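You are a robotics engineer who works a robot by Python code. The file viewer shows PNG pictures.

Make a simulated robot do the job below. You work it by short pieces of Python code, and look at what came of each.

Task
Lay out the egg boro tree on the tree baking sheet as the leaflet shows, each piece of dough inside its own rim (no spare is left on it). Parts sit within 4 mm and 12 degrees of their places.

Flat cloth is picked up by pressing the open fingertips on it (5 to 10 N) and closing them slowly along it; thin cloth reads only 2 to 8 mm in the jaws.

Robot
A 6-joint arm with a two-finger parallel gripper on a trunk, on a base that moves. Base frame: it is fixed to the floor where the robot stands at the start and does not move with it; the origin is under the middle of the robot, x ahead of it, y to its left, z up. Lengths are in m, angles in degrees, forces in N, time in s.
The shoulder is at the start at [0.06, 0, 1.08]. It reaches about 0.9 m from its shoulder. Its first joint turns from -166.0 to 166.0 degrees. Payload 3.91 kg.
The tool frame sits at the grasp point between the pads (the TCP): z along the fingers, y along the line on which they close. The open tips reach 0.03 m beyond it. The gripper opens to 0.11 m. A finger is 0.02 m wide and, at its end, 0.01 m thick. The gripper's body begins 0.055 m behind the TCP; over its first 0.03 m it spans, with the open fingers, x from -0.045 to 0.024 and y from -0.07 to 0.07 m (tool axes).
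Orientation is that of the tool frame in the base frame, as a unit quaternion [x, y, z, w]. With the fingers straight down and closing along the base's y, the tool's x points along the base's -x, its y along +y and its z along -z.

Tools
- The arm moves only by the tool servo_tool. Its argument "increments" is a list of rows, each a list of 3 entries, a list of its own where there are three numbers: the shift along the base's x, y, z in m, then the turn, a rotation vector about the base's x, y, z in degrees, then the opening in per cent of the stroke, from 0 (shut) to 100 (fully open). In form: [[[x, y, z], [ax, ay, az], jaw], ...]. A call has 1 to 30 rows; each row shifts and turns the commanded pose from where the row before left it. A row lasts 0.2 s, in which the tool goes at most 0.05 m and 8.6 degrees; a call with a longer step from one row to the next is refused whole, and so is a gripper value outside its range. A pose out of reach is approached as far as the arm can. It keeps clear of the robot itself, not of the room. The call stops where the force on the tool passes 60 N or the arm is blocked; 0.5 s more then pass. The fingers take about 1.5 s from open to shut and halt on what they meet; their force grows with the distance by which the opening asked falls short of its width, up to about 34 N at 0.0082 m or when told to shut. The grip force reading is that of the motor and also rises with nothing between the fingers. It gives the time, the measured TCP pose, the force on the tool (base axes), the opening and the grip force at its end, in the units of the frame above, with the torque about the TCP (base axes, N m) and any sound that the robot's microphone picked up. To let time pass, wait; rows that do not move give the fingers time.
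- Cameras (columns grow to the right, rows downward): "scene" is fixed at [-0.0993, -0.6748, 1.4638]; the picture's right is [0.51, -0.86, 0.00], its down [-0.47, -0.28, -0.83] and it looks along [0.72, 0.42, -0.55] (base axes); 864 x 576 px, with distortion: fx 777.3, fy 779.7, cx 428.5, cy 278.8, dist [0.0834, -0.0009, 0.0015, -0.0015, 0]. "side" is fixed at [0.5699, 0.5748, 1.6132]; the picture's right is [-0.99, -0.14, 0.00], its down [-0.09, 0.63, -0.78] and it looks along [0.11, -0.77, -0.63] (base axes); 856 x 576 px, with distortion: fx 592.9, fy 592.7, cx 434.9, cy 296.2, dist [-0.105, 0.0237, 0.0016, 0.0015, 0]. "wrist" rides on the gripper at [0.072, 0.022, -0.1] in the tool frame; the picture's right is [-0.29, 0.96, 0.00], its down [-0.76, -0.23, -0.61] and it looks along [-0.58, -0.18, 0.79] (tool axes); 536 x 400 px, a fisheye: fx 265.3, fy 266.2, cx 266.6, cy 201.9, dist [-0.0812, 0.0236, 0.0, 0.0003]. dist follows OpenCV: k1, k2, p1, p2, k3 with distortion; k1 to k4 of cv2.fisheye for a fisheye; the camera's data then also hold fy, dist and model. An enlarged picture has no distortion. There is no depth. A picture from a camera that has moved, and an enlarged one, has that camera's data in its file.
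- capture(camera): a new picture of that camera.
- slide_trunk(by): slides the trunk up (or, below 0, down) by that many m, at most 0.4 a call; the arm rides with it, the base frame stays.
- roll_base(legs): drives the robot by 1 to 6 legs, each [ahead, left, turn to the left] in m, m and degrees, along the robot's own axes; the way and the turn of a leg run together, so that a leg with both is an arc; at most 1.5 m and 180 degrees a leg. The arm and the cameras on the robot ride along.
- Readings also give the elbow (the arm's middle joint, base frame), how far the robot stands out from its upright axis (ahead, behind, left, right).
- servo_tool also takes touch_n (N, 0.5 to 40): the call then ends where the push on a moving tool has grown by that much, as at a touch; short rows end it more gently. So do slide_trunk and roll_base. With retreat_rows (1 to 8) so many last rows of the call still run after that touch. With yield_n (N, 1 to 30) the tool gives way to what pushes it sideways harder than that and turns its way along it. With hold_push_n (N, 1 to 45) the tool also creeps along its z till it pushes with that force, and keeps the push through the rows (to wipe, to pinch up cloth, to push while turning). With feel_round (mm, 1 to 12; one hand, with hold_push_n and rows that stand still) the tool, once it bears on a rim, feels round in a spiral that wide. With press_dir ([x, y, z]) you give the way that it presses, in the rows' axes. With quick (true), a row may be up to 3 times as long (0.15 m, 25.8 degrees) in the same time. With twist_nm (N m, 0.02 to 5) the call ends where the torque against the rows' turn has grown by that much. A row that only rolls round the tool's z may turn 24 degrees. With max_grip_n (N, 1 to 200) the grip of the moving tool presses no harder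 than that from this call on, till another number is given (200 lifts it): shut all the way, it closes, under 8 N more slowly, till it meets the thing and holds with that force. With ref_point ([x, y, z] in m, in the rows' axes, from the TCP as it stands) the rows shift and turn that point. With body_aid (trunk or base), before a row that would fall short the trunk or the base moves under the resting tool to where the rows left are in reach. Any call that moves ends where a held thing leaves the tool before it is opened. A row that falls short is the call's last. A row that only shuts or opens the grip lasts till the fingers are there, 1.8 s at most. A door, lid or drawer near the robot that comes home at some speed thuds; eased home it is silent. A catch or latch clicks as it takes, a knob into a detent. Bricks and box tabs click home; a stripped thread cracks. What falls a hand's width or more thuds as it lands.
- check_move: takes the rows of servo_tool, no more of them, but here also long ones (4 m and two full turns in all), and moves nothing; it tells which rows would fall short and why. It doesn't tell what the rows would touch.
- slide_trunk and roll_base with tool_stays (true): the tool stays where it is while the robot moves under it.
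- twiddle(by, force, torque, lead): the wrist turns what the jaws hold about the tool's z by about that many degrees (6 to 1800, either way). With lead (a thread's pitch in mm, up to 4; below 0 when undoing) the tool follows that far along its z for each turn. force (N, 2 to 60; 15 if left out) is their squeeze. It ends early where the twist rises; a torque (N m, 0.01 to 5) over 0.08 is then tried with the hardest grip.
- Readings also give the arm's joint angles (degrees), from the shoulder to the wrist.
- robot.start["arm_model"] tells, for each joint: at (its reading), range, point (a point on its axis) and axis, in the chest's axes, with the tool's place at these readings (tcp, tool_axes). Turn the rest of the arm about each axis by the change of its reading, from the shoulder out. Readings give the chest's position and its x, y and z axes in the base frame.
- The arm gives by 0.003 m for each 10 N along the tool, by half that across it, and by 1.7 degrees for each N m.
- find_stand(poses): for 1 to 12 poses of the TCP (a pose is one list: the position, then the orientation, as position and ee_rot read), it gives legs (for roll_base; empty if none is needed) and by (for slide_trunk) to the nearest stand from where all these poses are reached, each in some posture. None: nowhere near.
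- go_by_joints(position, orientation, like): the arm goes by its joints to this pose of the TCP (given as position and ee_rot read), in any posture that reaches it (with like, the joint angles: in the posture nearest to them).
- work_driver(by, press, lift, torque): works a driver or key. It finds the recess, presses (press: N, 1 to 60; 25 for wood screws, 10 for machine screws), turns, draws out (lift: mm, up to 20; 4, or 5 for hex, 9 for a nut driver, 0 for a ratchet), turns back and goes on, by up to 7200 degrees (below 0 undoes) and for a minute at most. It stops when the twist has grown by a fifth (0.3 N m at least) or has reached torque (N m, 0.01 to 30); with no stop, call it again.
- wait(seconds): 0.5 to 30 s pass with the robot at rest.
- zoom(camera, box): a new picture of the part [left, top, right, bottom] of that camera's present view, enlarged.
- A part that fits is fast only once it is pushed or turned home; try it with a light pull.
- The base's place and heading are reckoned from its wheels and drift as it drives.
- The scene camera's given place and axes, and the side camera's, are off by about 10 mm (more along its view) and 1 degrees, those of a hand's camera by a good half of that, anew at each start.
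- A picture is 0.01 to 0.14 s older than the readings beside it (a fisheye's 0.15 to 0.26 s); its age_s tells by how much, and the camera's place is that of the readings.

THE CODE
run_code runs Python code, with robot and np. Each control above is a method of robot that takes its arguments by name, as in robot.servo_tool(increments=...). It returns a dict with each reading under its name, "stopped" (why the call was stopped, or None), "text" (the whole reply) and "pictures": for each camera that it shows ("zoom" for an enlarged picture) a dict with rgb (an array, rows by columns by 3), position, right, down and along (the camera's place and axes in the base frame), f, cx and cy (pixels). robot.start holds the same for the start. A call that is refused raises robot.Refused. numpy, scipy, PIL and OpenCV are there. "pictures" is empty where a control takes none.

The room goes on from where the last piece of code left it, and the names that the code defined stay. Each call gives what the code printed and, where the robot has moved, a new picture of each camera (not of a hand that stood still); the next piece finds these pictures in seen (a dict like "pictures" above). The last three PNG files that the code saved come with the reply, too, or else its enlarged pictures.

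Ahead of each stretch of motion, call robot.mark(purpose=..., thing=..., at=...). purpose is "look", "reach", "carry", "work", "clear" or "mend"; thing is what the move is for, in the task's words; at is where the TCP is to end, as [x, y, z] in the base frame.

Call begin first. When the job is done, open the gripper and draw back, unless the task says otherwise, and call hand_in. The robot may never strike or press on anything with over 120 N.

Request:
begin()

```text
The code runs in /workdir/runs/start0.
clock: 0.0
position: [0.1271, -0.4017, 1.07]
ee_rot: [0.0, 1.0, 0.0, 0.0]
ft_force: [0.6, 0.5, -0.6]
torque: [0.02, -0.04, 0.02]
gripper_width: 0.11
gripper_force: 0.0
joint angles: [80.5, 21.7, 0.0, 90.4, 0.0, 67.9, -80.5]
elbow: [0.0754, -0.0998, 1.4328]
trunk travel left (down, up): [-0.52, 0.07]
robot x, y, heading: [-0.0029, 0.002, 0.1]
stands out: [0.296, 0.296, 0.296, 0.472]
chest position: [0.0004, -0.0008, 1.0795]
chest axes: [[1.0, 0.0, 0.0001], [0.0, 1.0, 0.0004], [-0.0001, -0.0004, 1.0]]
at 0 s; pictures: scene, wrist, side
```

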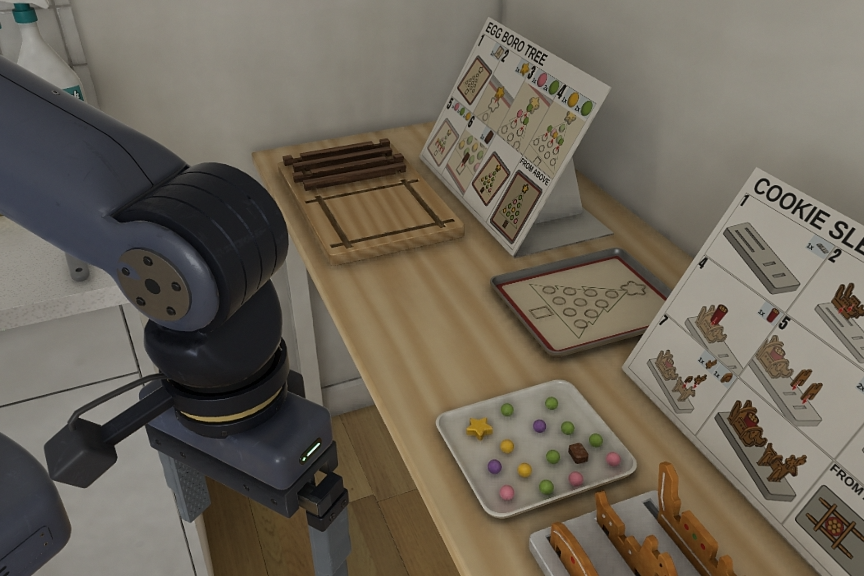

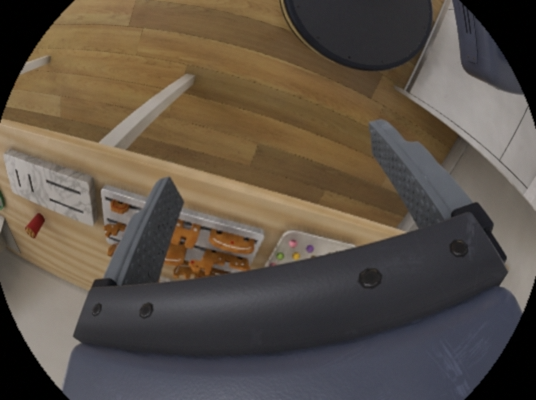

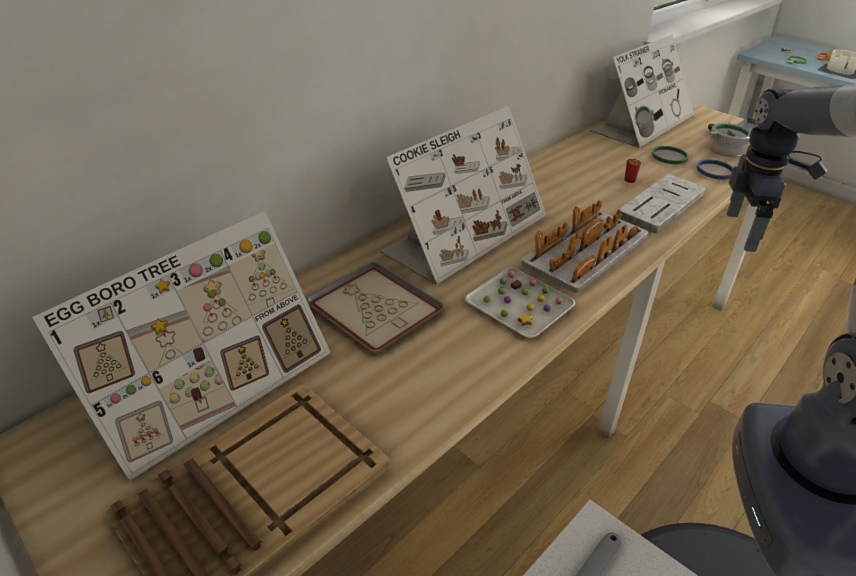

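```python
from PIL import Image
def sv(r,name):
    p=r['pictures']['zoom'] if 'pictures' in r else r
    Image.fromarray(np.asarray(p['rgb']).astype(np.uint8)).save(name); return p
z1=sv(robot.zoom(camera='side',box=[20,200,340,490]),'z1.png')
z2=sv(robot.zoom(camera='scene',box=[410,10,620,260]),'z2.png')
print({k:(v if k!='rgb' else v.shape) for k,v in z1.items()})
print(robot.start.keys()); print(robot.start['arm_model'])
for c,p in robot.start['pictures'].items(): print(c,{k:(v if k!='rgb' else v.shape) for k,v in p.items()})
```

```text
{'position': array([0.5699, 0.5748, 1.6132]), 'right': array([-0.9907, -0.1362,  0.    ]), 'down': array([-0.086 ,  0.6252, -0.7757]), 'along': array([ 0.1056, -0.7685, -0.6311]), 'f': 1105.7, 'cx': 900.7, 'cy': 191.0, 'age_s': 0.054, 'rgb': (575, 856, 3)}
dict_keys(['stopped', 'text', 'clock', 'position', 'ee_rot', 'ft_force', 'torque', 'gripper_width', 'gripper_force', 'joint angles', 'elbow', 'trunk travel left (down, up)', 'robot x, y, heading', 'stands out', 'chest position', 'chest axes', 'pictures', 'arm_model'])
{'at': [80.51, 21.69, 0.0, 90.41, -0.01, 67.89, -80.5], 'range': [[-164.0, 164.0], [-84.0, 118.0], [0.0, 0.0], [2.0, 152.0], [-164.0, 164.0], [-115.0, 115.0], [-172.0, 172.0]], 'point': [[0.0601, 0.0004, -0.1655], [0.0602, 0.0004, 0.0002], [0.0668, -0.0393, 0.1016], [0.0778, -0.1046, 0.3495], [0.0923, -0.1918, 0.2813], [0.1272, -0.4006, 0.1954], [0.1272, -0.4006, 0.1254]], 'axis': [[-0.0001, -0.0004, -1.0], [0.9863, 0.1648, -0.0002], [0.0, 0.0, 0.0], [0.9863, 0.1648, -0.0002], [0.1527, -0.914, -0.3759], [0.9863, 0.1649, -0.0004], [-0.0003, -0.0005, -1.0]], 'slides': [False, False, False, False, False, False, False], 'tcp': [0.1272, -0.4007, -0.0096], 'tool_axes': [[-1.0, 0.0002, 0.0003], [0.0002, 1.0, -0.0005], [-0.0003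, -0.0005, -1.0]]}
scene {'position': array([-0.0993, -0.6748,  1.4638]), 'right': array([ 0.5088, -0.8609,  0.    ]), 'down': array([-0.474 , -0.2801, -0.8348]), 'along': array([ 0.7187,  0.4247, -0.5506]), 'f': 777.3, 'cx': 428.5, 'cy': 278.8, 'fy': 779.7, 'dist': array([ 0.0834, -0.0009,  0.0015, -0.0015,  0.    ]), 'model': 'radial', 'age_s': 0.047, 'rgb': (576, 864, 3)}
wrist {'position': array([ 0.0565, -0.3787,  1.1688]), 'right': array([0.2894, 0.9572, 0.001 ]), 'down': array([ 0.7596, -0.2303,  0.6082]), 'along': array([ 0.5824, -0.1753, -0.7938]), 'f': 265.3, 'cx': 266.6, 'cy': 201.9, 'fy': 266.2, 'dist': array([-0.0812,  0.0236,  0.    ,  0.0003]), 'model': 'fisheye', 'age_s': 0.193, 'rgb': (400, 536, 3)}
side {'position': array([0.5699, 0.5748, 1.6132]), 'right': array([-0.9907, -0.1362,  0.    ]), 'down': array([-0.086 ,  0.6252, -0.7757]), 'along': array([ 0.1056, -0.7685, -0.6311]), 'f': 592.9, 'cx': 434.9, 'cy': 296.2, 'fy': 592.7, 'dist': array([-0.105 ,  0.0237,  0.0016,  0.0015,  0.    ]), 'model': 'radial', 'age_s': 0.054, 'rgb': (576, 856, 3)}
at 0 s; pictures: z1.png, z2.png
```

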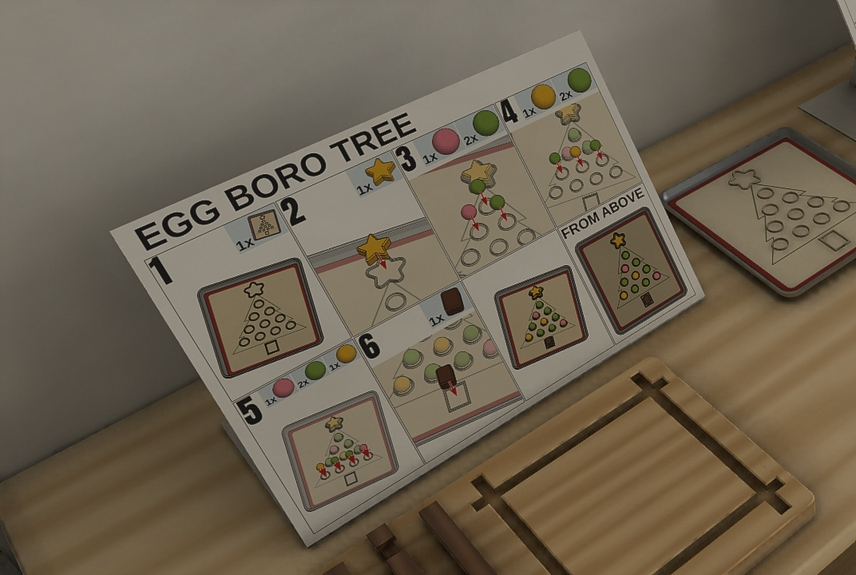

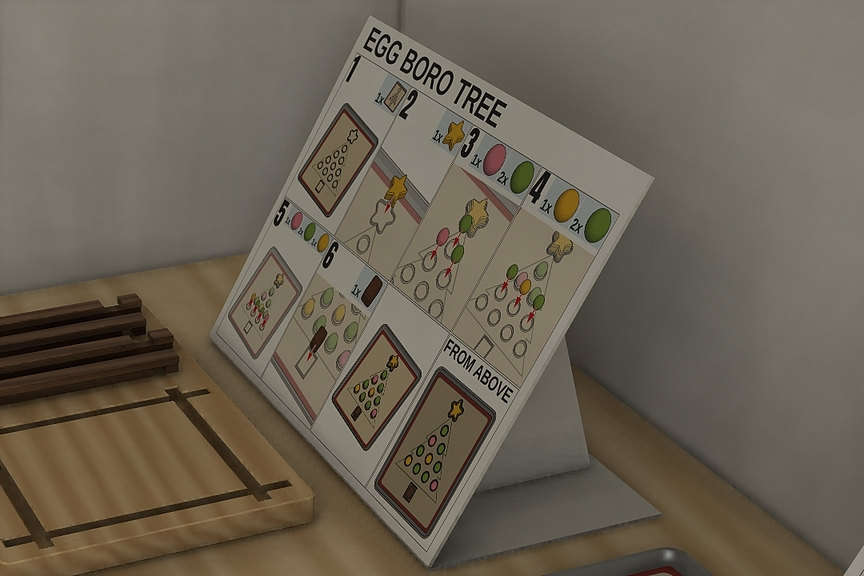

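```python
z3=sv(robot.zoom(camera='scene',box=[465,155,565,250]),'z1.png')
z4=sv(robot.zoom(camera='side',box=[210,290,330,400]),'z2.png')
z5=sv(robot.zoom(camera='side',box=[170,220,310,350]),'z3.png')
```

```text
at 0 s; pictures: z1.png, z2.png, z3.png
```

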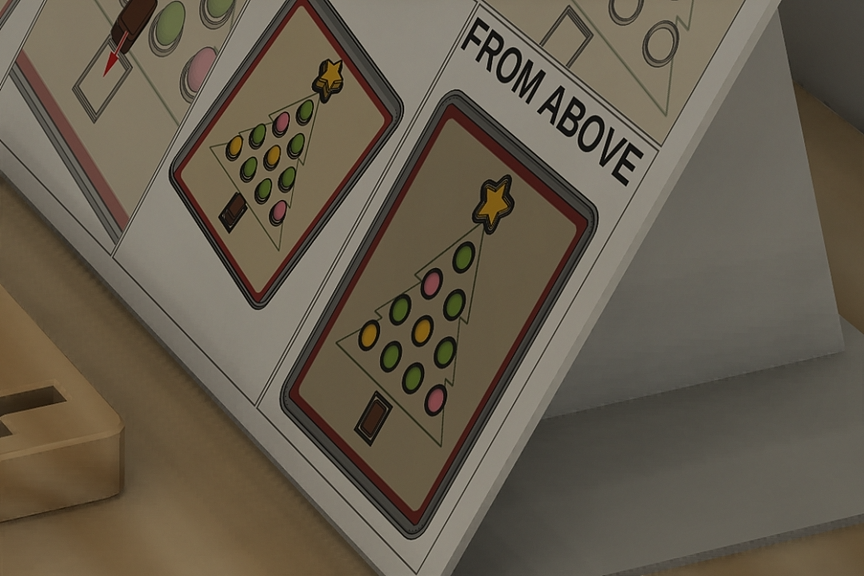

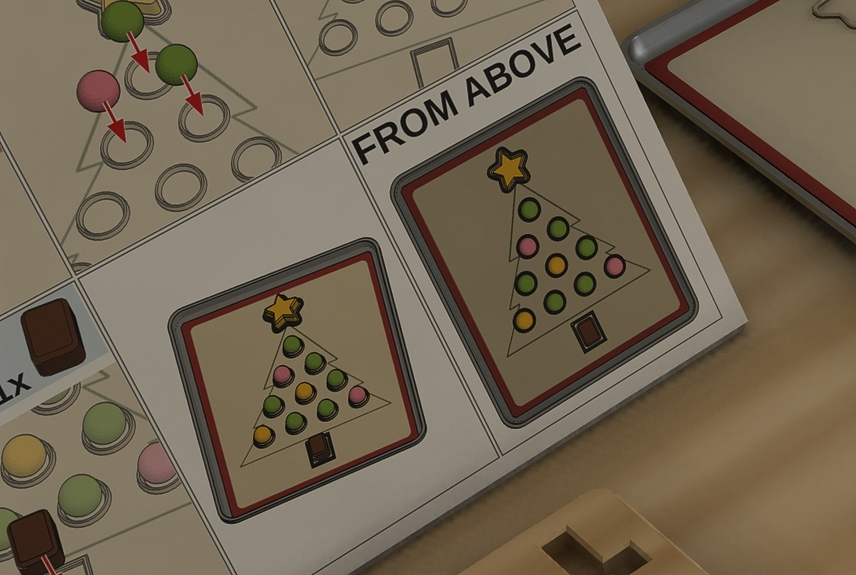

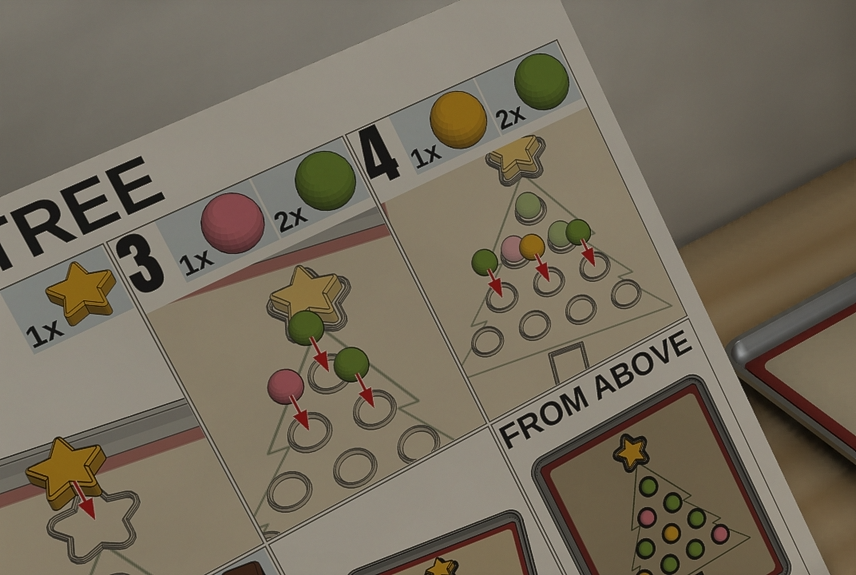

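```python
zsA=sv(robot.zoom(camera='scene',box=[485,240,680,365]),'z1.png')
zsB=sv(robot.zoom(camera='side',box=[300,255,450,360]),'z2.png')
```

```text
at 0 s; pictures: z1.png, z2.png
```

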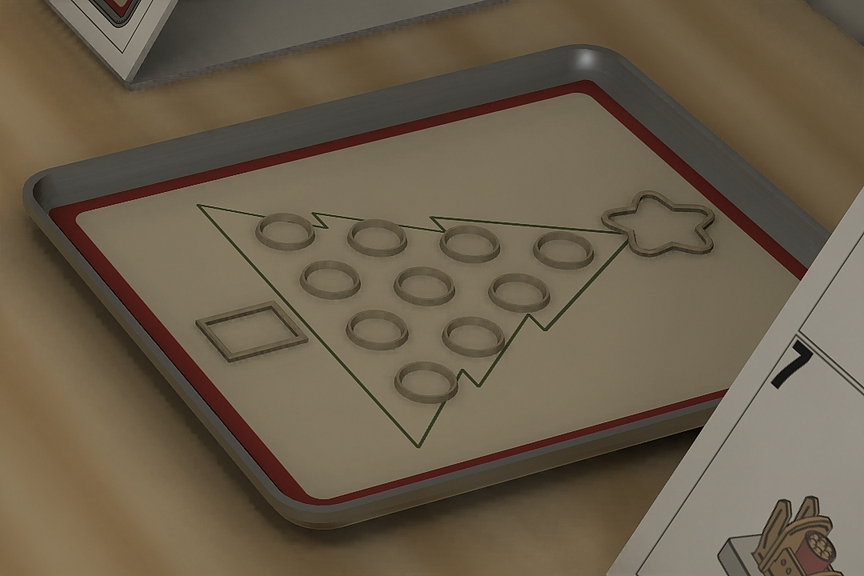

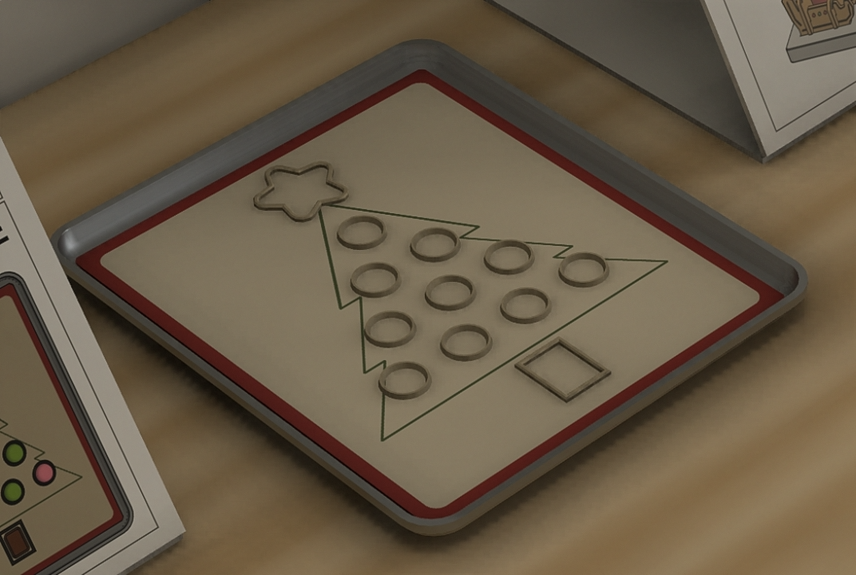

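```python
ztA=sv(robot.zoom(camera='scene',box=[430,375,645,522]),'z1.png')
ztB=sv(robot.zoom(camera='side',box=[455,258,585,345]),'z2.png')
for z in (zsA,zsB,ztA,ztB): print({k:(v if k!='rgb' else v.shape) for k,v in z.items()})
```

```text
{'position': array([-0.0993, -0.6748,  1.4638]), 'right': array([ 0.5088, -0.8609,  0.    ]), 'down': array([-0.474 , -0.2801, -0.8348]), 'along': array([ 0.7187,  0.4247, -0.5506]), 'f': 3474.5, 'cx': -252.2, 'cy': 182.7, 'age_s': 0.047, 'rgb': (576, 864, 3)}
{'position': array([0.5699, 0.5748, 1.6132]), 'right': array([-0.9907, -0.1362,  0.    ]), 'down': array([-0.086 ,  0.6252, -0.7757]), 'along': array([ 0.1056, -0.7685, -0.6311]), 'f': 3224.6, 'cx': 756.3, 'cy': 225.9, 'age_s': 0.054, 'rgb': (575, 856, 3)}
{'position': array([-0.0993, -0.6748,  1.4638]), 'right': array([ 0.5088, -0.8609,  0.    ]), 'down': array([-0.474 , -0.2801, -0.8348]), 'along': array([ 0.7187,  0.4247, -0.5506]), 'f': 3086.2, 'cx': 1.9, 'cy': -377.9, 'age_s': 0.047, 'rgb': (576, 864, 3)}
{'position': array([0.5699, 0.5748, 1.6132]), 'right': array([-0.9907, -0.1362,  0.    ]), 'down': array([-0.086 ,  0.6252, -0.7757]), 'along': array([ 0.1056, -0.7685, -0.6311]), 'f': 3875.9, 'cx': -131.5, 'cy': 253.2, 'age_s': 0.054, 'rgb': (575, 856, 3)}
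at 0 s; pictures: z1.png, z2.png
```

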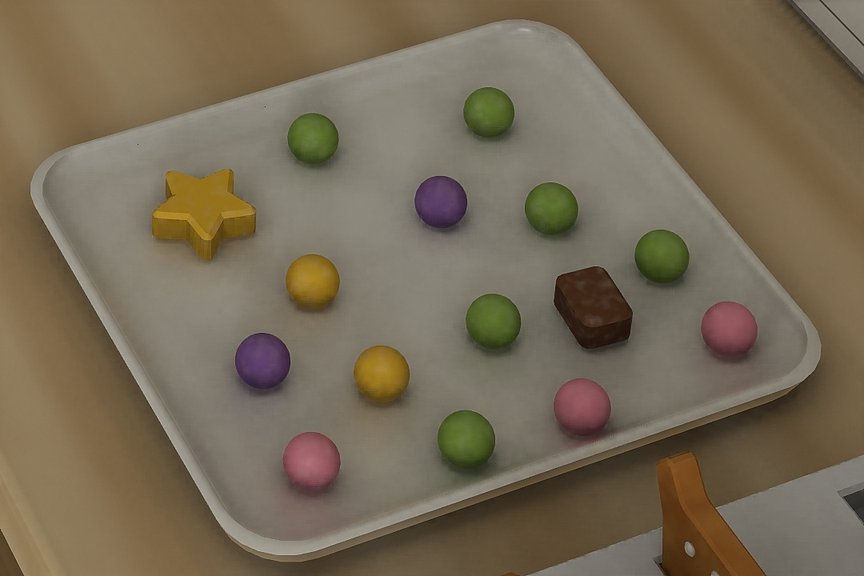

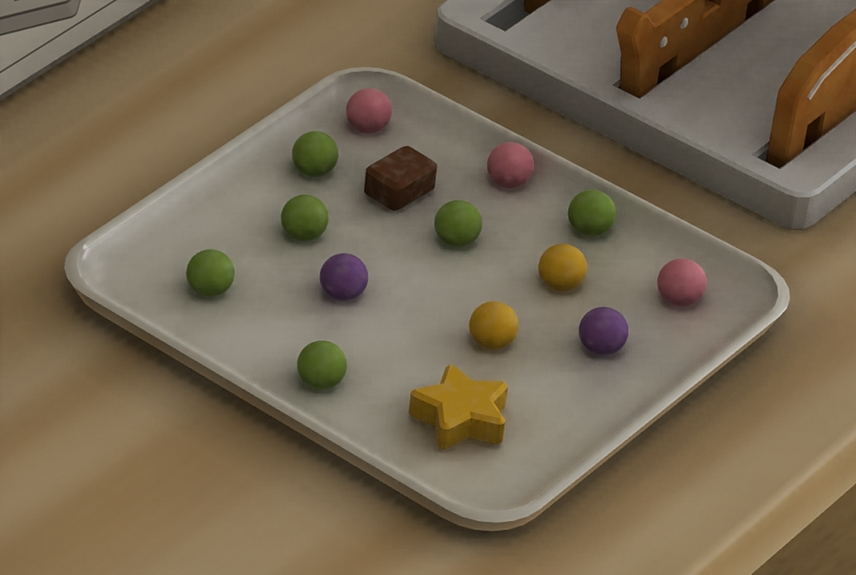

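```python
import cv2
from scipy.spatial.transform import Rotation as Rot
from scipy.optimize import least_squares
np.set_printoptions(precision=4,suppress=True,linewidth=150)
def Rc(p):
    M=np.array([p['right'],p['down'],p['along']]).T
    u,s,vt=np.linalg.svd(M); return u@vt
def rayc(p,uv):
    uv=np.array(uv,float).reshape(-1,1,2)
    K=np.array([[p['f'],0,p['cx']],[0,p.get('fy',p['f']),p['cy']],[0,0,1]])
    m=p.get('model')
    if m=='fisheye': n=cv2.fisheye.undistortPoints(uv,K,np.array(p['dist']))
    elif m=='radial': n=cv2.undistortPoints(uv,K,np.array(p['dist']))
    else: n=(uv-K[:2,2])/p['f']
    n=n.reshape(-1,2); d=np.c_[n,np.ones(len(n))]
    return d/np.linalg.norm(d,axis=1)[:,None]
def ray(p,uv): return rayc(p,uv)@Rc(p).T
def proj(p,X):
    X=np.atleast_2d(X); c=(X-p['position'])@Rc(p)
    K=np.array([[p['f'],0,p['cx']],[0,p.get('fy',p['f']),p['cy']],[0,0,1]])
    m=p.get('model')
    if m=='fisheye': return cv2.fisheye.projectPoints(c.reshape(-1,1,3),np.zeros(3),np.zeros(3),K,np.array(p['dist']))[0].reshape(-1,2)
    if m=='radial': return cv2.projectPoints(c,np.zeros(3),np.zeros(3),K,np.array(p['dist']))[0].reshape(-1,2)
    return c[:,:2]/c[:,2:]*p['f']+K[:2,2]
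def tri(obs):
    A=np.zeros((3,3));b=np.zeros(3);L=[]
    for p,uv in obs:
        d=ray(p,uv)[0];M=np.eye(3)-np.outer(d,d);A+=M;b+=M@p['position'];L.append((M,p['position']))
    X=np.linalg.solve(A,b); return X,[float(np.linalg.norm(M@(X-o))) for M,o in L]
def onz(p,uv,z):
    d=ray(p,uv); t=(z-p['position'][2])/d[:,2]; return p['position']+d*t[:,None]
def fitball(p,uv,r0):
    # radial edge search in Lab
    from scipy.ndimage import map_coordinates,gaussian_filter
    lab=cv2.cvtColor(np.asarray(p['rgb']).astype(np.float32)/255,cv2.COLOR_RGB2Lab)
    lab=gaussian_filter(lab,(0.8,0.8,0))
    c=np.array(uv,float);r=r0
    for it in range(3):
        an=np.linspace(0,2*np.pi,72,endpoint=False); rs=np.arange(r*0.7,r*1.3,0.25);P=[]
        for a in an:
            x=c[0]+rs*np.cos(a);y=c[1]+rs*np.sin(a)
            v=np.stack([map_coordinates(lab[...,k],[y,x],order=1,mode='nearest') for k in range(3)],1)
            g=np.linalg.norm(np.gradient(v*[0.6,1,1],axis=0),axis=1);i=np.argmax(np.convolve(g,np.ones(5),'same'));P.append((x[i],y[i]))
        P=np.array(P)
        D=rayc(p,P)
        def res(q): return (np.arccos(np.clip(D@rayc(p,q[:2])[0],-1,1))-q[2])*p['f']
        s=least_squares(res,[c[0],c[1],r/p['f']],loss='cauchy',f_scale=0.5,x_scale=[1,1,1/p['f']]);c=s.x[:2];r=np.median(np.linalg.norm(P-c,axis=1))
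    return c,s.x[2]
balls={'g1':((313,138),(322,364)),'g2':((489,111),(210,272)),'g3':((551,208),(304,217)),'g4':((662,255),(315,153)),'g5':((493,321),(458,223)),'g6':((466,438),(592,213)),
'y1':((313,280),(493,325)),'y2':((382,373),(563,267)),'p1':((311,460),(682,282)),'p2':((582,406),(511,164)),'p3':((729,328),(369,110)),'v1':((441,201),(344,276)),'v2':((263,360),(603,330))}
BO={}
for k,(a,b) in balls.items():
    ca,ra=fitball(ztA,a,27);cb,rb=fitball(ztB,b,24);BO[k]=(ca,cb,ra,rb)
    X,e=tri([(ztA,ca),(ztB,cb)]);print(k,ca,cb,X,np.round(e,4),'diam',round(2*ra*np.linalg.norm(X-ztA['position']),4),round(2*rb*np.linalg.norm(X-ztB['position']),4))
rims={'r1':((563,249),(361,231)),'r21':((470,242),(375,278)),'r22':((519,290),(435,243)),'r31':((377,236),(390,327)),'r32':((424,284),(450,291)),'r33':((473,335),(508,255)),'r41':((285,230),(405,379)),'r42':((330,278),(466,341)),'r43':((377,328),(525,304)),'r44':((426,380),(584,268))}
for k,(a,b) in rims.items():
    X,e=tri([(zsA,a),(zsB,b)]);print(k,X,np.round(e,4))
for a,b in [((198,205),(382,440)),((418,447),(667,261)),((431,217),(341,308)),((546,330),(479,226)),((313,213),(365,372)),((480,386),(572,246))]:
    print(tri([(zsA,a),(zsB,b)]))
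```

```text
g1 [312.5785 138.057 ] [321.5718 364.4564] [ 0.5594 -0.3914  0.7964] [0.0074 0.0074] diam 0.0157 0.0158
g2 [488.4065 111.9443] [210.0008 272.5223] [ 0.5982 -0.434   0.7962] [0.0075 0.0075] diam 0.0157 0.0158
g3 [550.9135 208.2222] [304.2953 217.3475] [ 0.5684 -0.4673  0.7964] [0.0072 0.0072] diam 0.0158 0.0158
g4 [661.4368 255.7986] [314.7583 153.4428] [ 0.5664 -0.5033  0.7965] [0.0072 0.0072] diam 0.0157 0.0158
g5 [492.9097 320.7671] [457.8133 222.8619] [ 0.5167 -0.4704  0.7967] [0.007 0.007] diam 0.0157 0.0158
g6 [465.9562 438.6892] [591.5795 212.4474] [ 0.4718 -0.4815  0.797 ] [0.0067 0.0067] diam 0.0157 0.0158
y1 [312.1758 280.6971] [493.493  324.8461] [ 0.5043 -0.418   0.7967] [0.0071 0.0071] diam 0.0157 0.0158
y2 [381.1936 373.1097] [562.3675 266.968 ] [ 0.4818 -0.4509  0.7969] [0.0069 0.0069] diam 0.0157 0.0158
p1 [311.1283 460.6574] [681.4726 281.8708] [ 0.4427 -0.4477  0.7971] [0.0067 0.0067] diam 0.0157 0.0159
p2 [581.7526 406.5793] [510.1543 164.7289] [ 0.4993 -0.5049  0.7968] [0.0068 0.0068] diam 0.0158 0.0159
p3 [728.732  328.4736] [368.4964 110.306 ] [ 0.5488 -0.5305  0.7965] [0.007 0.007] diam 0.0158 0.0159
v1 [440.4097 201.4434] [343.4958 276.426 ] [ 0.554  -0.4372  0.7965] [0.0073 0.0073] diam 0.0157 0.0158
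v2 [262.2666 360.4299] [603.167  330.4334] [ 0.4688 -0.4194  0.797 ] [0.0069 0.0069] diam 0.0157 0.0158
r1 [ 0.8732 -0.4147  0.7893] [0.0091 0.0091]
r21 [ 0.8607 -0.386   0.7896] [0.0091 0.0091]
r22 [ 0.8416 -0.4104  0.79  ] [0.0091 0.0091]
r31 [ 0.8481 -0.3573  0.7896] [0.009 0.009]
r32 [ 0.8293 -0.3817  0.7898] [0.0089 0.0089]
r33 [ 0.8105 -0.4063  0.7899] [0.0086 0.0086]
r41 [ 0.8358 -0.3286  0.7893] [0.0091 0.0091]
r42 [ 0.8169 -0.3531  0.7896] [0.0089 0.0089]
r43 [ 0.7981 -0.3776  0.7898] [0.0087 0.0087]
r44 [ 0.7788 -0.4022  0.7902] [0.0087 0.0087]
(array([ 0.8374, -0.2954,  0.7875]), [0.009083285173534029, 0.009083285173533987])
(array([ 0.7467, -0.4123,  0.7887]), [0.008460827812563935, 0.008460827812563729])
(array([ 0.8706, -0.3682,  0.7879]), [0.00921110777931851, 0.009211107779318762])
(array([ 0.8266, -0.4254,  0.7884]), [0.009062587757583417, 0.009062587757583562])
(array([ 0.8525, -0.3321,  0.7879]), [0.009114714900124863, 0.009114714900124754])
(array([ 0.7867, -0.4176,  0.7884]), [0.008920145154880205, 0.00892014515487998])
at 0 s; pictures: none, as the robot has not moved
```

```python
S0=robot.start['pictures']
def ortho(p,z,x0,x1,y0,y1,res):
    xs=np.arange(x0,x1,res);ys=np.arange(y1,y0,-res);X,Y=np.meshgrid(xs,ys)
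    P=np.c_[X.ravel(),Y.ravel(),np.full(X.size,z)]
    c=(P-p['position'])@Rc(p)
    uv=proj(p,P).astype(np.float32)
    uv[(c[:,2]<0.02)|((np.hypot(c[:,0],c[:,1])/np.abs(c[:,2])>1.1)&(p.get('model')!='fisheye'))]=-10
    uv=uv.reshape(len(ys),len(xs),2)
    return cv2.remap(np.asarray(p['rgb']).astype(np.uint8),uv[...,0],uv[...,1],cv2.INTER_CUBIC)
def grid(im,x0,x1,y0,y1,res,st):
    im=im.copy()
    for x in np.arange(np.ceil(x0/st)*st,x1,st):
        u=int(round((x-x0)/res));cv2.line(im,(u,0),(u,im.shape[0]),(0,200,255),1);cv2.putText(im,'%.2f'%x,(u+2,12),0,0.4,(255,255,255),1)
    for y in np.arange(np.ceil(y0/st)*st,y1,st):
        v=int(round((y1-y)/res));cv2.line(im,(0,v),(im.shape[1],v),(0,200,255),1);cv2.putText(im,'%.2f'%y,(2,v-2),0,0.4,(255,255,255),1)
    return im
B=(-0.4,1.4,-1.1,0.3,0.002)
Image.fromarray(grid(ortho(S0['side'],0.78,*B),*B,0.2)).save('o1.png')
gA=sv(robot.zoom(camera='scene',box=[120,380,414,576]),'z1.png')
gB=sv(robot.zoom(camera='side',box=[690,150,840,255]),'z2.png')
print('table edge',onz(S0['side'],[(300,540),(500,390),(700,215)],0.78),onz(S0['scene'],[(253,155),(460,570)],0.78))
print('legs',onz(S0['side'],[(606,434),(720,307)],0))
print(proj(S0['wrist'],onz(S0['side'],[(606,434),(720,307)],0)))
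print('counter corner',tri([(S0['side'],(588,501)),(S0['wrist'],(396,88))]))
```

```text
table edge [[ 0.8314  0.1623  0.78  ]
 [ 0.551  -0.1812  0.78  ]
 [ 0.0357 -0.8909  0.78  ]] [[ 1.0101  0.4061  0.78  ]
 [ 0.3503 -0.4463  0.78  ]]
legs [[ 0.1655 -0.7362  0.    ]
 [-0.3875 -1.4854  0.    ]]
[[197.3399  80.28  ]
 [ 53.2269  59.0666]]
counter corner (array([ 0.3065, -0.1016,  0.5315]), [0.048096118178939634, 0.04809611817893949])
at 0 s; pictures: o1.png, z1.png, z2.png
```

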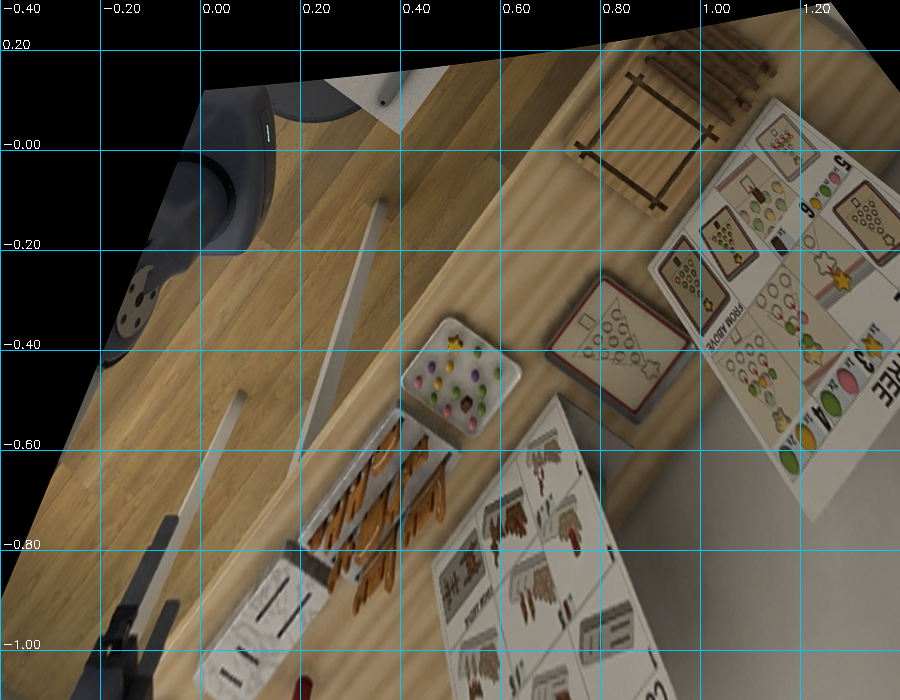

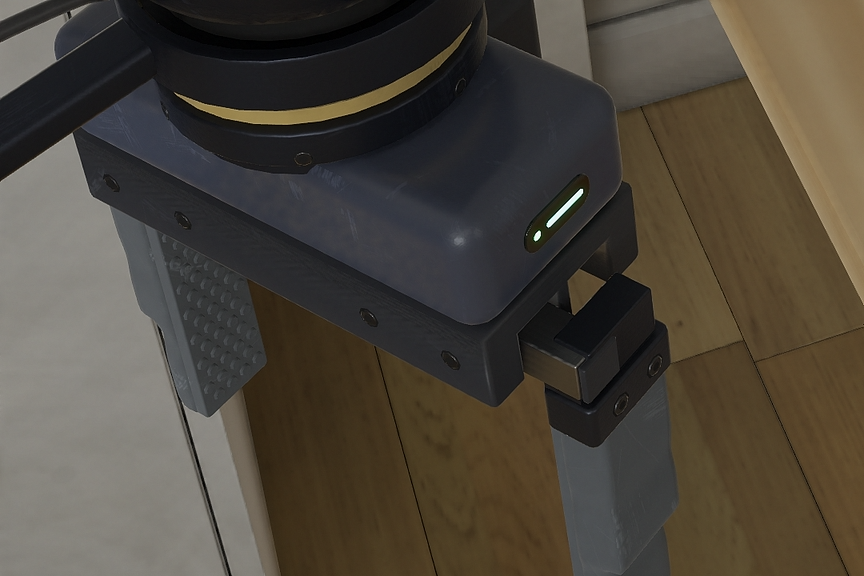

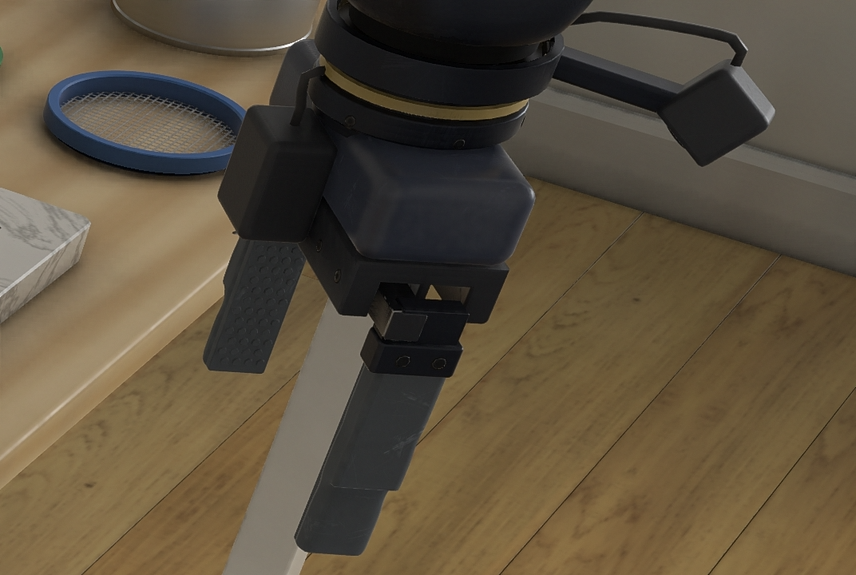

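```python
def quat_yaw(yaw):
    return (Rot.from_euler('z',yaw,degrees=True)*Rot.from_quat([0,1,0,0])).as_quat()
q=list(quat_yaw(-37.5))
poses=[[0.90,-0.435,0.815]+q,[0.90,-0.435,0.88]+q,[0.836,-0.328,0.815]+q,[0.44,-0.448,0.82]+q,[0.55,-0.53,0.82]+q]
r=robot.find_stand(poses=[[float(v) for v in p] for p in poses]);print(r['text'])
for z in (0.8,0.85,0.9,0.95):
    a=onz(S0['side'],[(588,501),(527,572),(670,560)],z);b=onz(S0['scene'],[(0,308),(115,280)],z)
    U=np.array([0.612,0.791,0]);W=np.array([0.791,-0.612,0])
    print(z,'side u',a@U,'w',a@W,'scene u',b@U,'w',b@W)
t1=sv(robot.zoom(camera='side',box=[560,320,856,576]),'z1.png')
t2=sv(robot.zoom(camera='wrist',box=[260,0,536,200]),'z2.png')
t3=sv(robot.zoom(camera='wrist',box=[100,30,420,280]),'z3.png')
```

```text
legs: [[0.375, -0.225, 0.0], [0.0, 0.0, 30.0]]
by: 0.0
0.8 side u [0.2856 0.4407 0.2828] w [0.2895 0.2847 0.1481] scene u [0.498  0.5149] w [0.1083 0.261 ]
0.85 side u [0.3175 0.463  0.3148] w [0.2778 0.2733 0.1451] scene u [0.4157 0.4313] w [0.1253 0.2666]
0.9 side u [0.3493 0.4853 0.3468] w [0.2661 0.2619 0.142 ] scene u [0.3334 0.3478] w [0.1424 0.2721]
0.95 side u [0.3811 0.5076 0.3788] w [0.2544 0.2504 0.139 ] scene u [0.2511 0.2642] w [0.1594 0.2776]
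at 0 s; pictures: scene, wrist, side, z1.png, z2.png, z3.png
```

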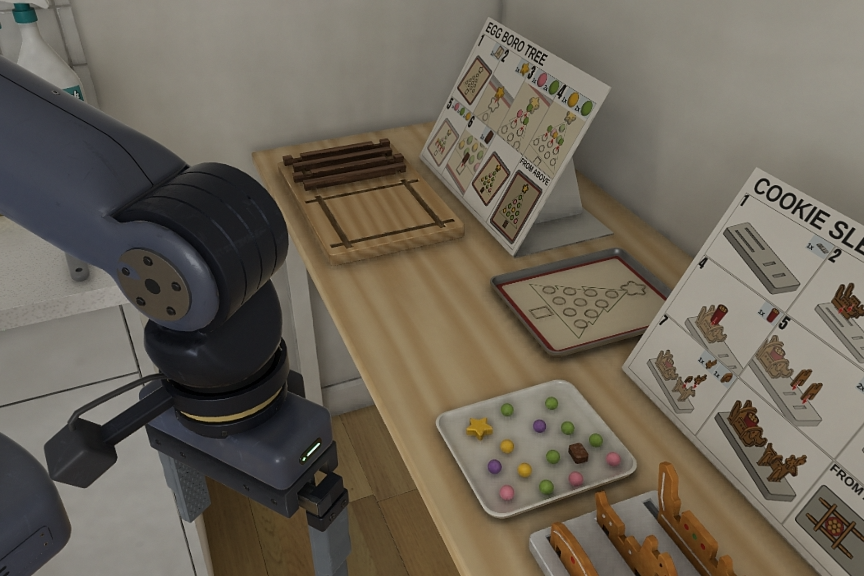

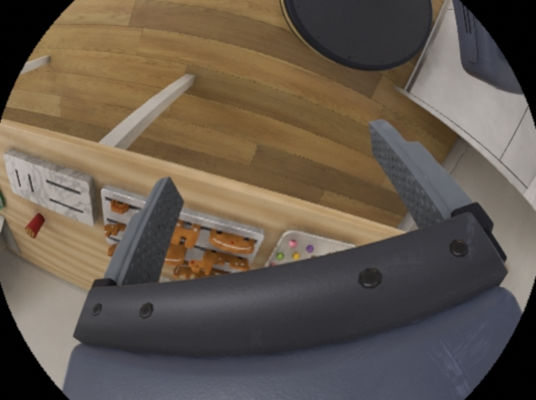

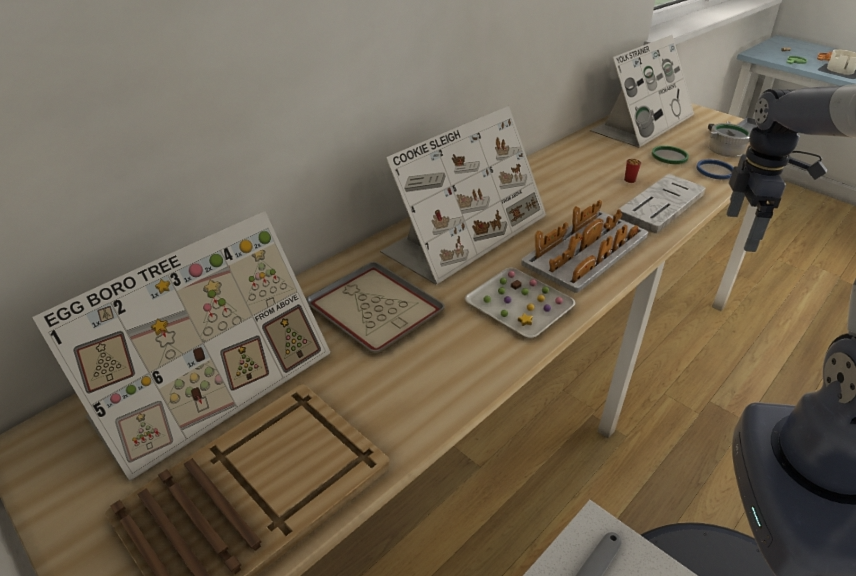

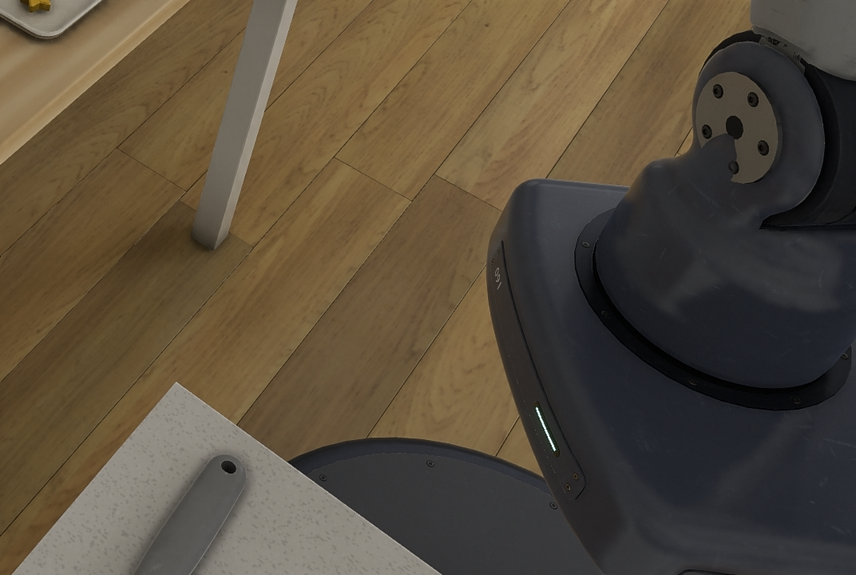

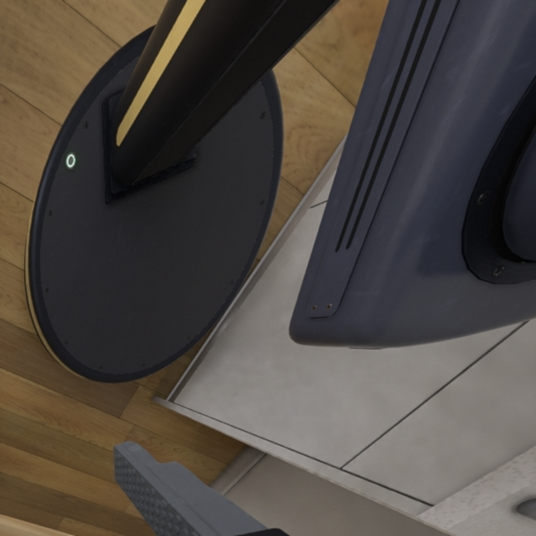

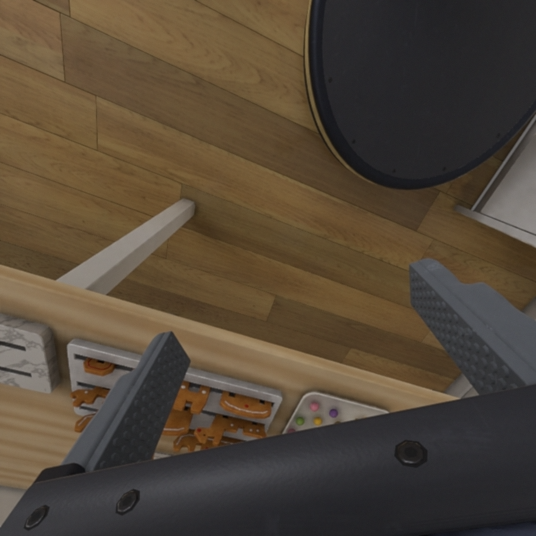

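```python
c=onz(t1,[(522,183),(497,235),(492,300),(520,420),(590,565)],0.905);print(c,c@W)
d=ray(t2,[(291,338)])[0]
for y in (-0.1,-0.11,-0.12): t=(y-t2['position'][1])/d[1];print(t2['position']+t*d)
print('table edge w (scene/side)',onz(S0['scene'],[(253,155),(462,570)],0.782)@W,onz(t1,[(0,150),(170,5)],0.782)@W)
def zoomat(cam,X,half,p=None):
    p=p or S0[cam]; uv=proj(p,X)[0];h,w=p['rgb'].shape[:2]
    a=1.5 if cam!='wrist' else 1.0
    box=[max(0,uv[0]-half*a),max(0,uv[1]-half),min(w,uv[0]+half*a),min(h,uv[1]+half)]
    return robot.zoom(camera=cam,box=[int(round(v)) for v in box])['pictures']['zoom']
stA=sv(robot.zoom(camera='scene',box=[452,410,506,446]),'z1.png')
stB=sv(robot.zoom(camera='side',box=[506,306,548,334]),'z2.png')
print(stA['f'],stB['f'])
```

```text
[[ 0.1593 -0.086   0.905 ]
 [ 0.1902 -0.0341  0.905 ]
 [ 0.208   0.0229  0.905 ]
 [ 0.2138  0.1117  0.905 ]
 [ 0.1996  0.1988  0.905 ]] [0.1787 0.1713 0.1505 0.1008 0.0363]
[ 0.1399 -0.1     0.8501]
[ 0.1369 -0.11    0.8615]
[ 0.1339 -0.12    0.873 ]
table edge w (scene/side) [0.5498 0.5515] [0.5327 0.5377]
12173.4 8405.6
at 0 s; pictures: z1.png, z2.png
```

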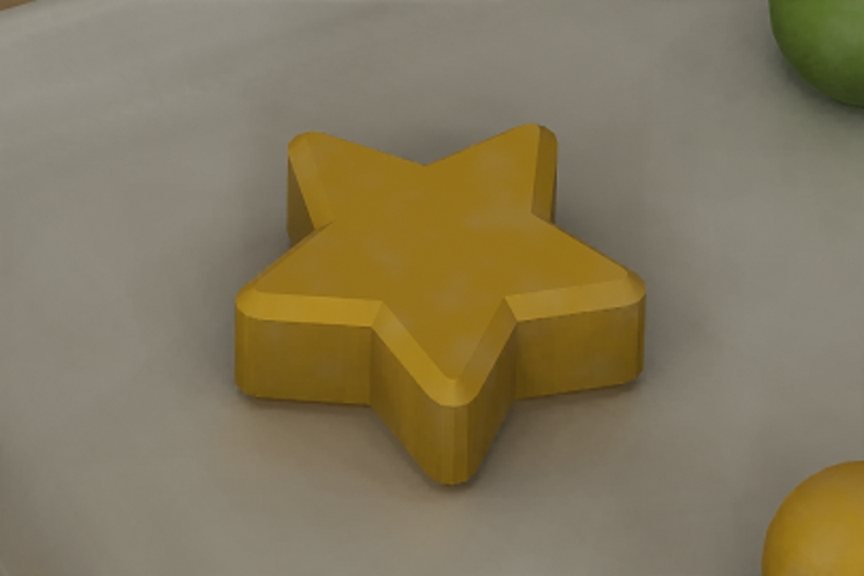

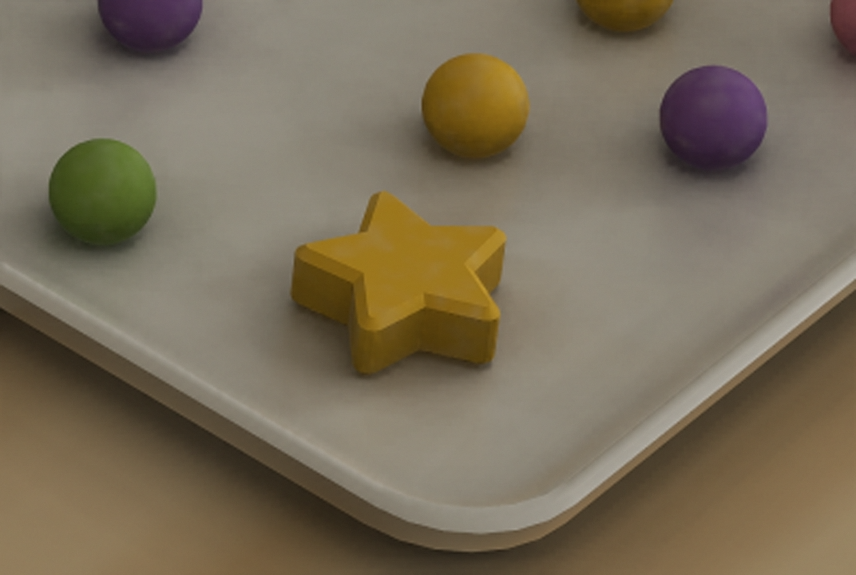

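```python
def starfit(P):
    c=P.mean(0);d=P-c;a=np.arctan2(d[:,1],d[:,0]);return c,np.hypot(d[:,0],d[:,1]),np.degrees(np.angle(np.exp(5j*a).sum())/5)
print(starfit(onz(stA,[(304,133),(535,125),(628,277),(453,380),(252,291)],0.799)))
print(starfit(onz(stB,[(385,193),(497,229),(489,306),(372,317),(305,246)],0.799)))
print('rim',starfit(onz(zsA,[(650,191),(711,210),(706,250),(637,253),(604,215)],0.79)),starfit(onz(zsB,[(270,166),(329,163),(347,195),(303,217),(255,200)],0.79)))
for p,uv,z in ((ztA,[(553,275),(601,264),(635,313),(586,326)],0.8),(ztB,[(363,168),(406,145),(440,164),(397,188)],0.8),(zsA,[(196,320),(274,301),(308,337),(229,358)],0.79),(zsB,[(516,364),(561,338),(610,371),(567,399)],0.79)):
    P=onz(p,uv,z);d=np.roll(P,-1,0)-P;print(P.mean(0),np.hypot(d[:,0],d[:,1]),np.degrees(np.arctan2(d[:,1],d[:,0])))
f1=sv(robot.zoom(camera='wrist',box=[125,160,205,240]),'z1.png')
f2=sv(robot.zoom(camera='wrist',box=[350,100,430,180]),'z2.png')
f3=sv(robot.zoom(camera='side',box=[705,195,795,255]),'z3.png')
def pose(r): return np.array(r['position']),Rot.from_quat(r['ee_rot']).as_matrix()
p0,R0=pose(robot.start)
for f,s in ((f1,-1),(f2,1),(f3,-1),(f3,1)):
    print(proj(f,p0+np.array([[.01,s*.055,.03],[-.01,s*.055,.03],[.01,s*.065,.03],[-.01,s*.065,.03]])@R0.T))
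print(R0.T@(f1['position']-p0),R0.T@Rc(S0['wrist']))
print({k:(v if k!='rgb' else v.shape) for k,v in f1.items()})
```

```text
(array([ 0.525, -0.377,  0.799]), array([0.0152, 0.0154, 0.0152, 0.0151, 0.0154]), np.float64(-2.8036761142006195))
(array([ 0.5086, -0.3712,  0.799 ]), array([0.0147, 0.0151, 0.0148, 0.0148, 0.0153]), np.float64(-2.4522958638207926))
rim (array([ 0.919 , -0.4403,  0.79  ]), array([0.0204, 0.0208, 0.0199, 0.0218, 0.0196]), np.float64(32.22601495290635)) (array([ 0.8962, -0.4265,  0.79  ]), array([0.0205, 0.0194, 0.0199, 0.0191, 0.0195]), np.float64(32.46602500976683))
[ 0.5469 -0.4948  0.8   ] [0.0156 0.0208 0.0159 0.0214] [ -42.6662 -130.6167  139.3023   48.4023]
[ 0.5319 -0.487   0.8   ] [0.0206 0.015  0.0209 0.0152] [-133.4431  142.3379   47.3288  -38.7938]
[ 0.7895 -0.3434  0.79  ] [0.0294 0.0223 0.0298 0.0229] [ -37.6434 -126.616   143.6747   52.3384]
[ 0.7692 -0.332   0.79  ] [0.0225 0.0275 0.0224 0.0286] [-129.6883  143.5108   53.1866  -36.4416]
[[335.2362 145.0039]
 [424.1828 287.1395]
 [252.5163 167.9328]
 [346.3693 306.9324]]
[[ 40.0089 256.6954]
 [ 52.3196 405.5216]
 [129.6559 231.8463]
 [134.7556 384.5529]]
[[345.6089 179.9278]
 [248.6572 173.3918]
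 [333.0371 156.285 ]
 [236.7767 149.8387]]
[[496.3752 463.4647]
 [391.1105 455.8043]
 [511.3273 491.5841]
 [405.2357 483.8074]]
[ 0.0706  0.023  -0.0988] [[-0.2894 -0.7596 -0.5824]
 [ 0.9572 -0.2303 -0.1753]
 [-0.001  -0.6082  0.7938]]
{'position': array([ 0.0565, -0.3787,  1.1688]), 'right': array([0.2894, 0.9572, 0.001 ]), 'down': array([ 0.7596, -0.2303,  0.6082]), 'along': array([ 0.5824, -0.1753, -0.7938]), 'f': 1420.3, 'cx': 873.0, 'cy': 279.7, 'age_s': 0.193, 'rgb': (536, 536, 3)}
at 0 s; pictures: z1.png, z2.png, z3.png
```

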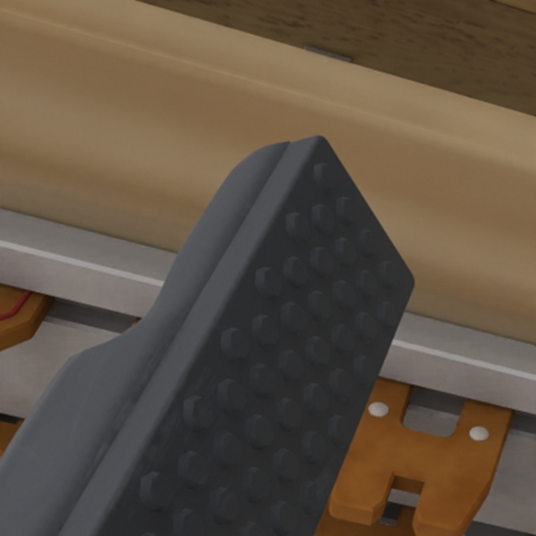

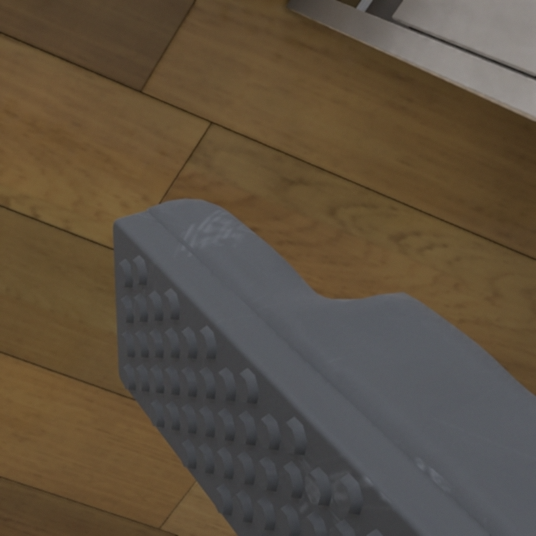

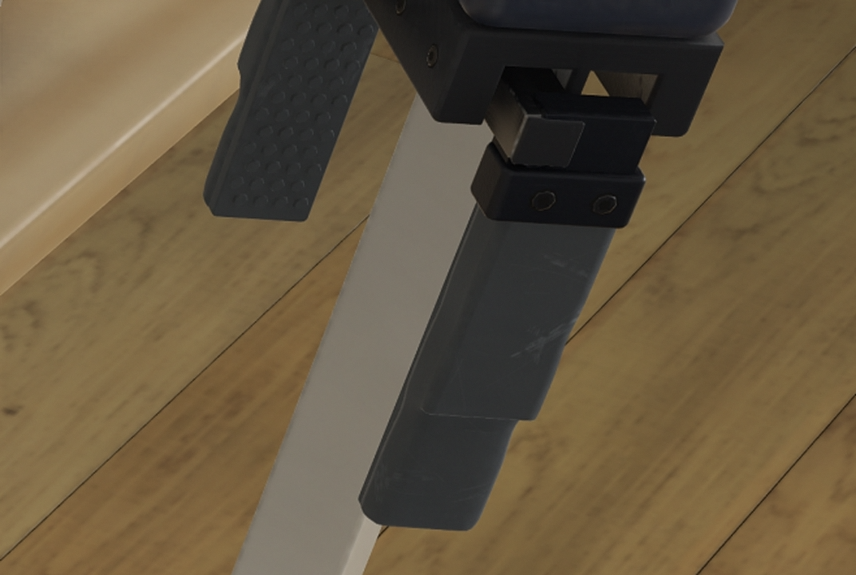

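```python
robot.mark(purpose='reach',thing='star of dough',at=[0.385,-0.588,1.07])
r=robot.roll_base(legs=[[0.258,-0.186,0.0]]);print(r['text']);last=r
```

```text
clock: 2.2
position: [0.3841, -0.5789, 1.069]
ee_rot: [-0.002, 1.0, 0.0, 0.0]
ft_force: [0.0, -0.2, 0.7]
torque: [0.0, 0.01, 0.02]
gripper_width: 0.11
gripper_force: 0.1
joint angles: [80.5, 21.7, 0.0, 90.3, 0.0, 68.0, -80.5]
elbow: [0.3348, -0.2843, 1.4299]
trunk travel left (down, up): [-0.52, 0.07]
robot x, y, heading: [0.2542, -0.1752, 0.1]
stands out: [0.296, 0.296, 0.296, 0.472]
chest position: [0.2568, -0.178, 1.0796]
chest axes: [[1.0, 0.0028, 0.0004], [-0.0028, 1.0, 0.0002], [-0.0004, -0.0002, 1.0]]
at 2 s; pictures: scene, wrist, side
```

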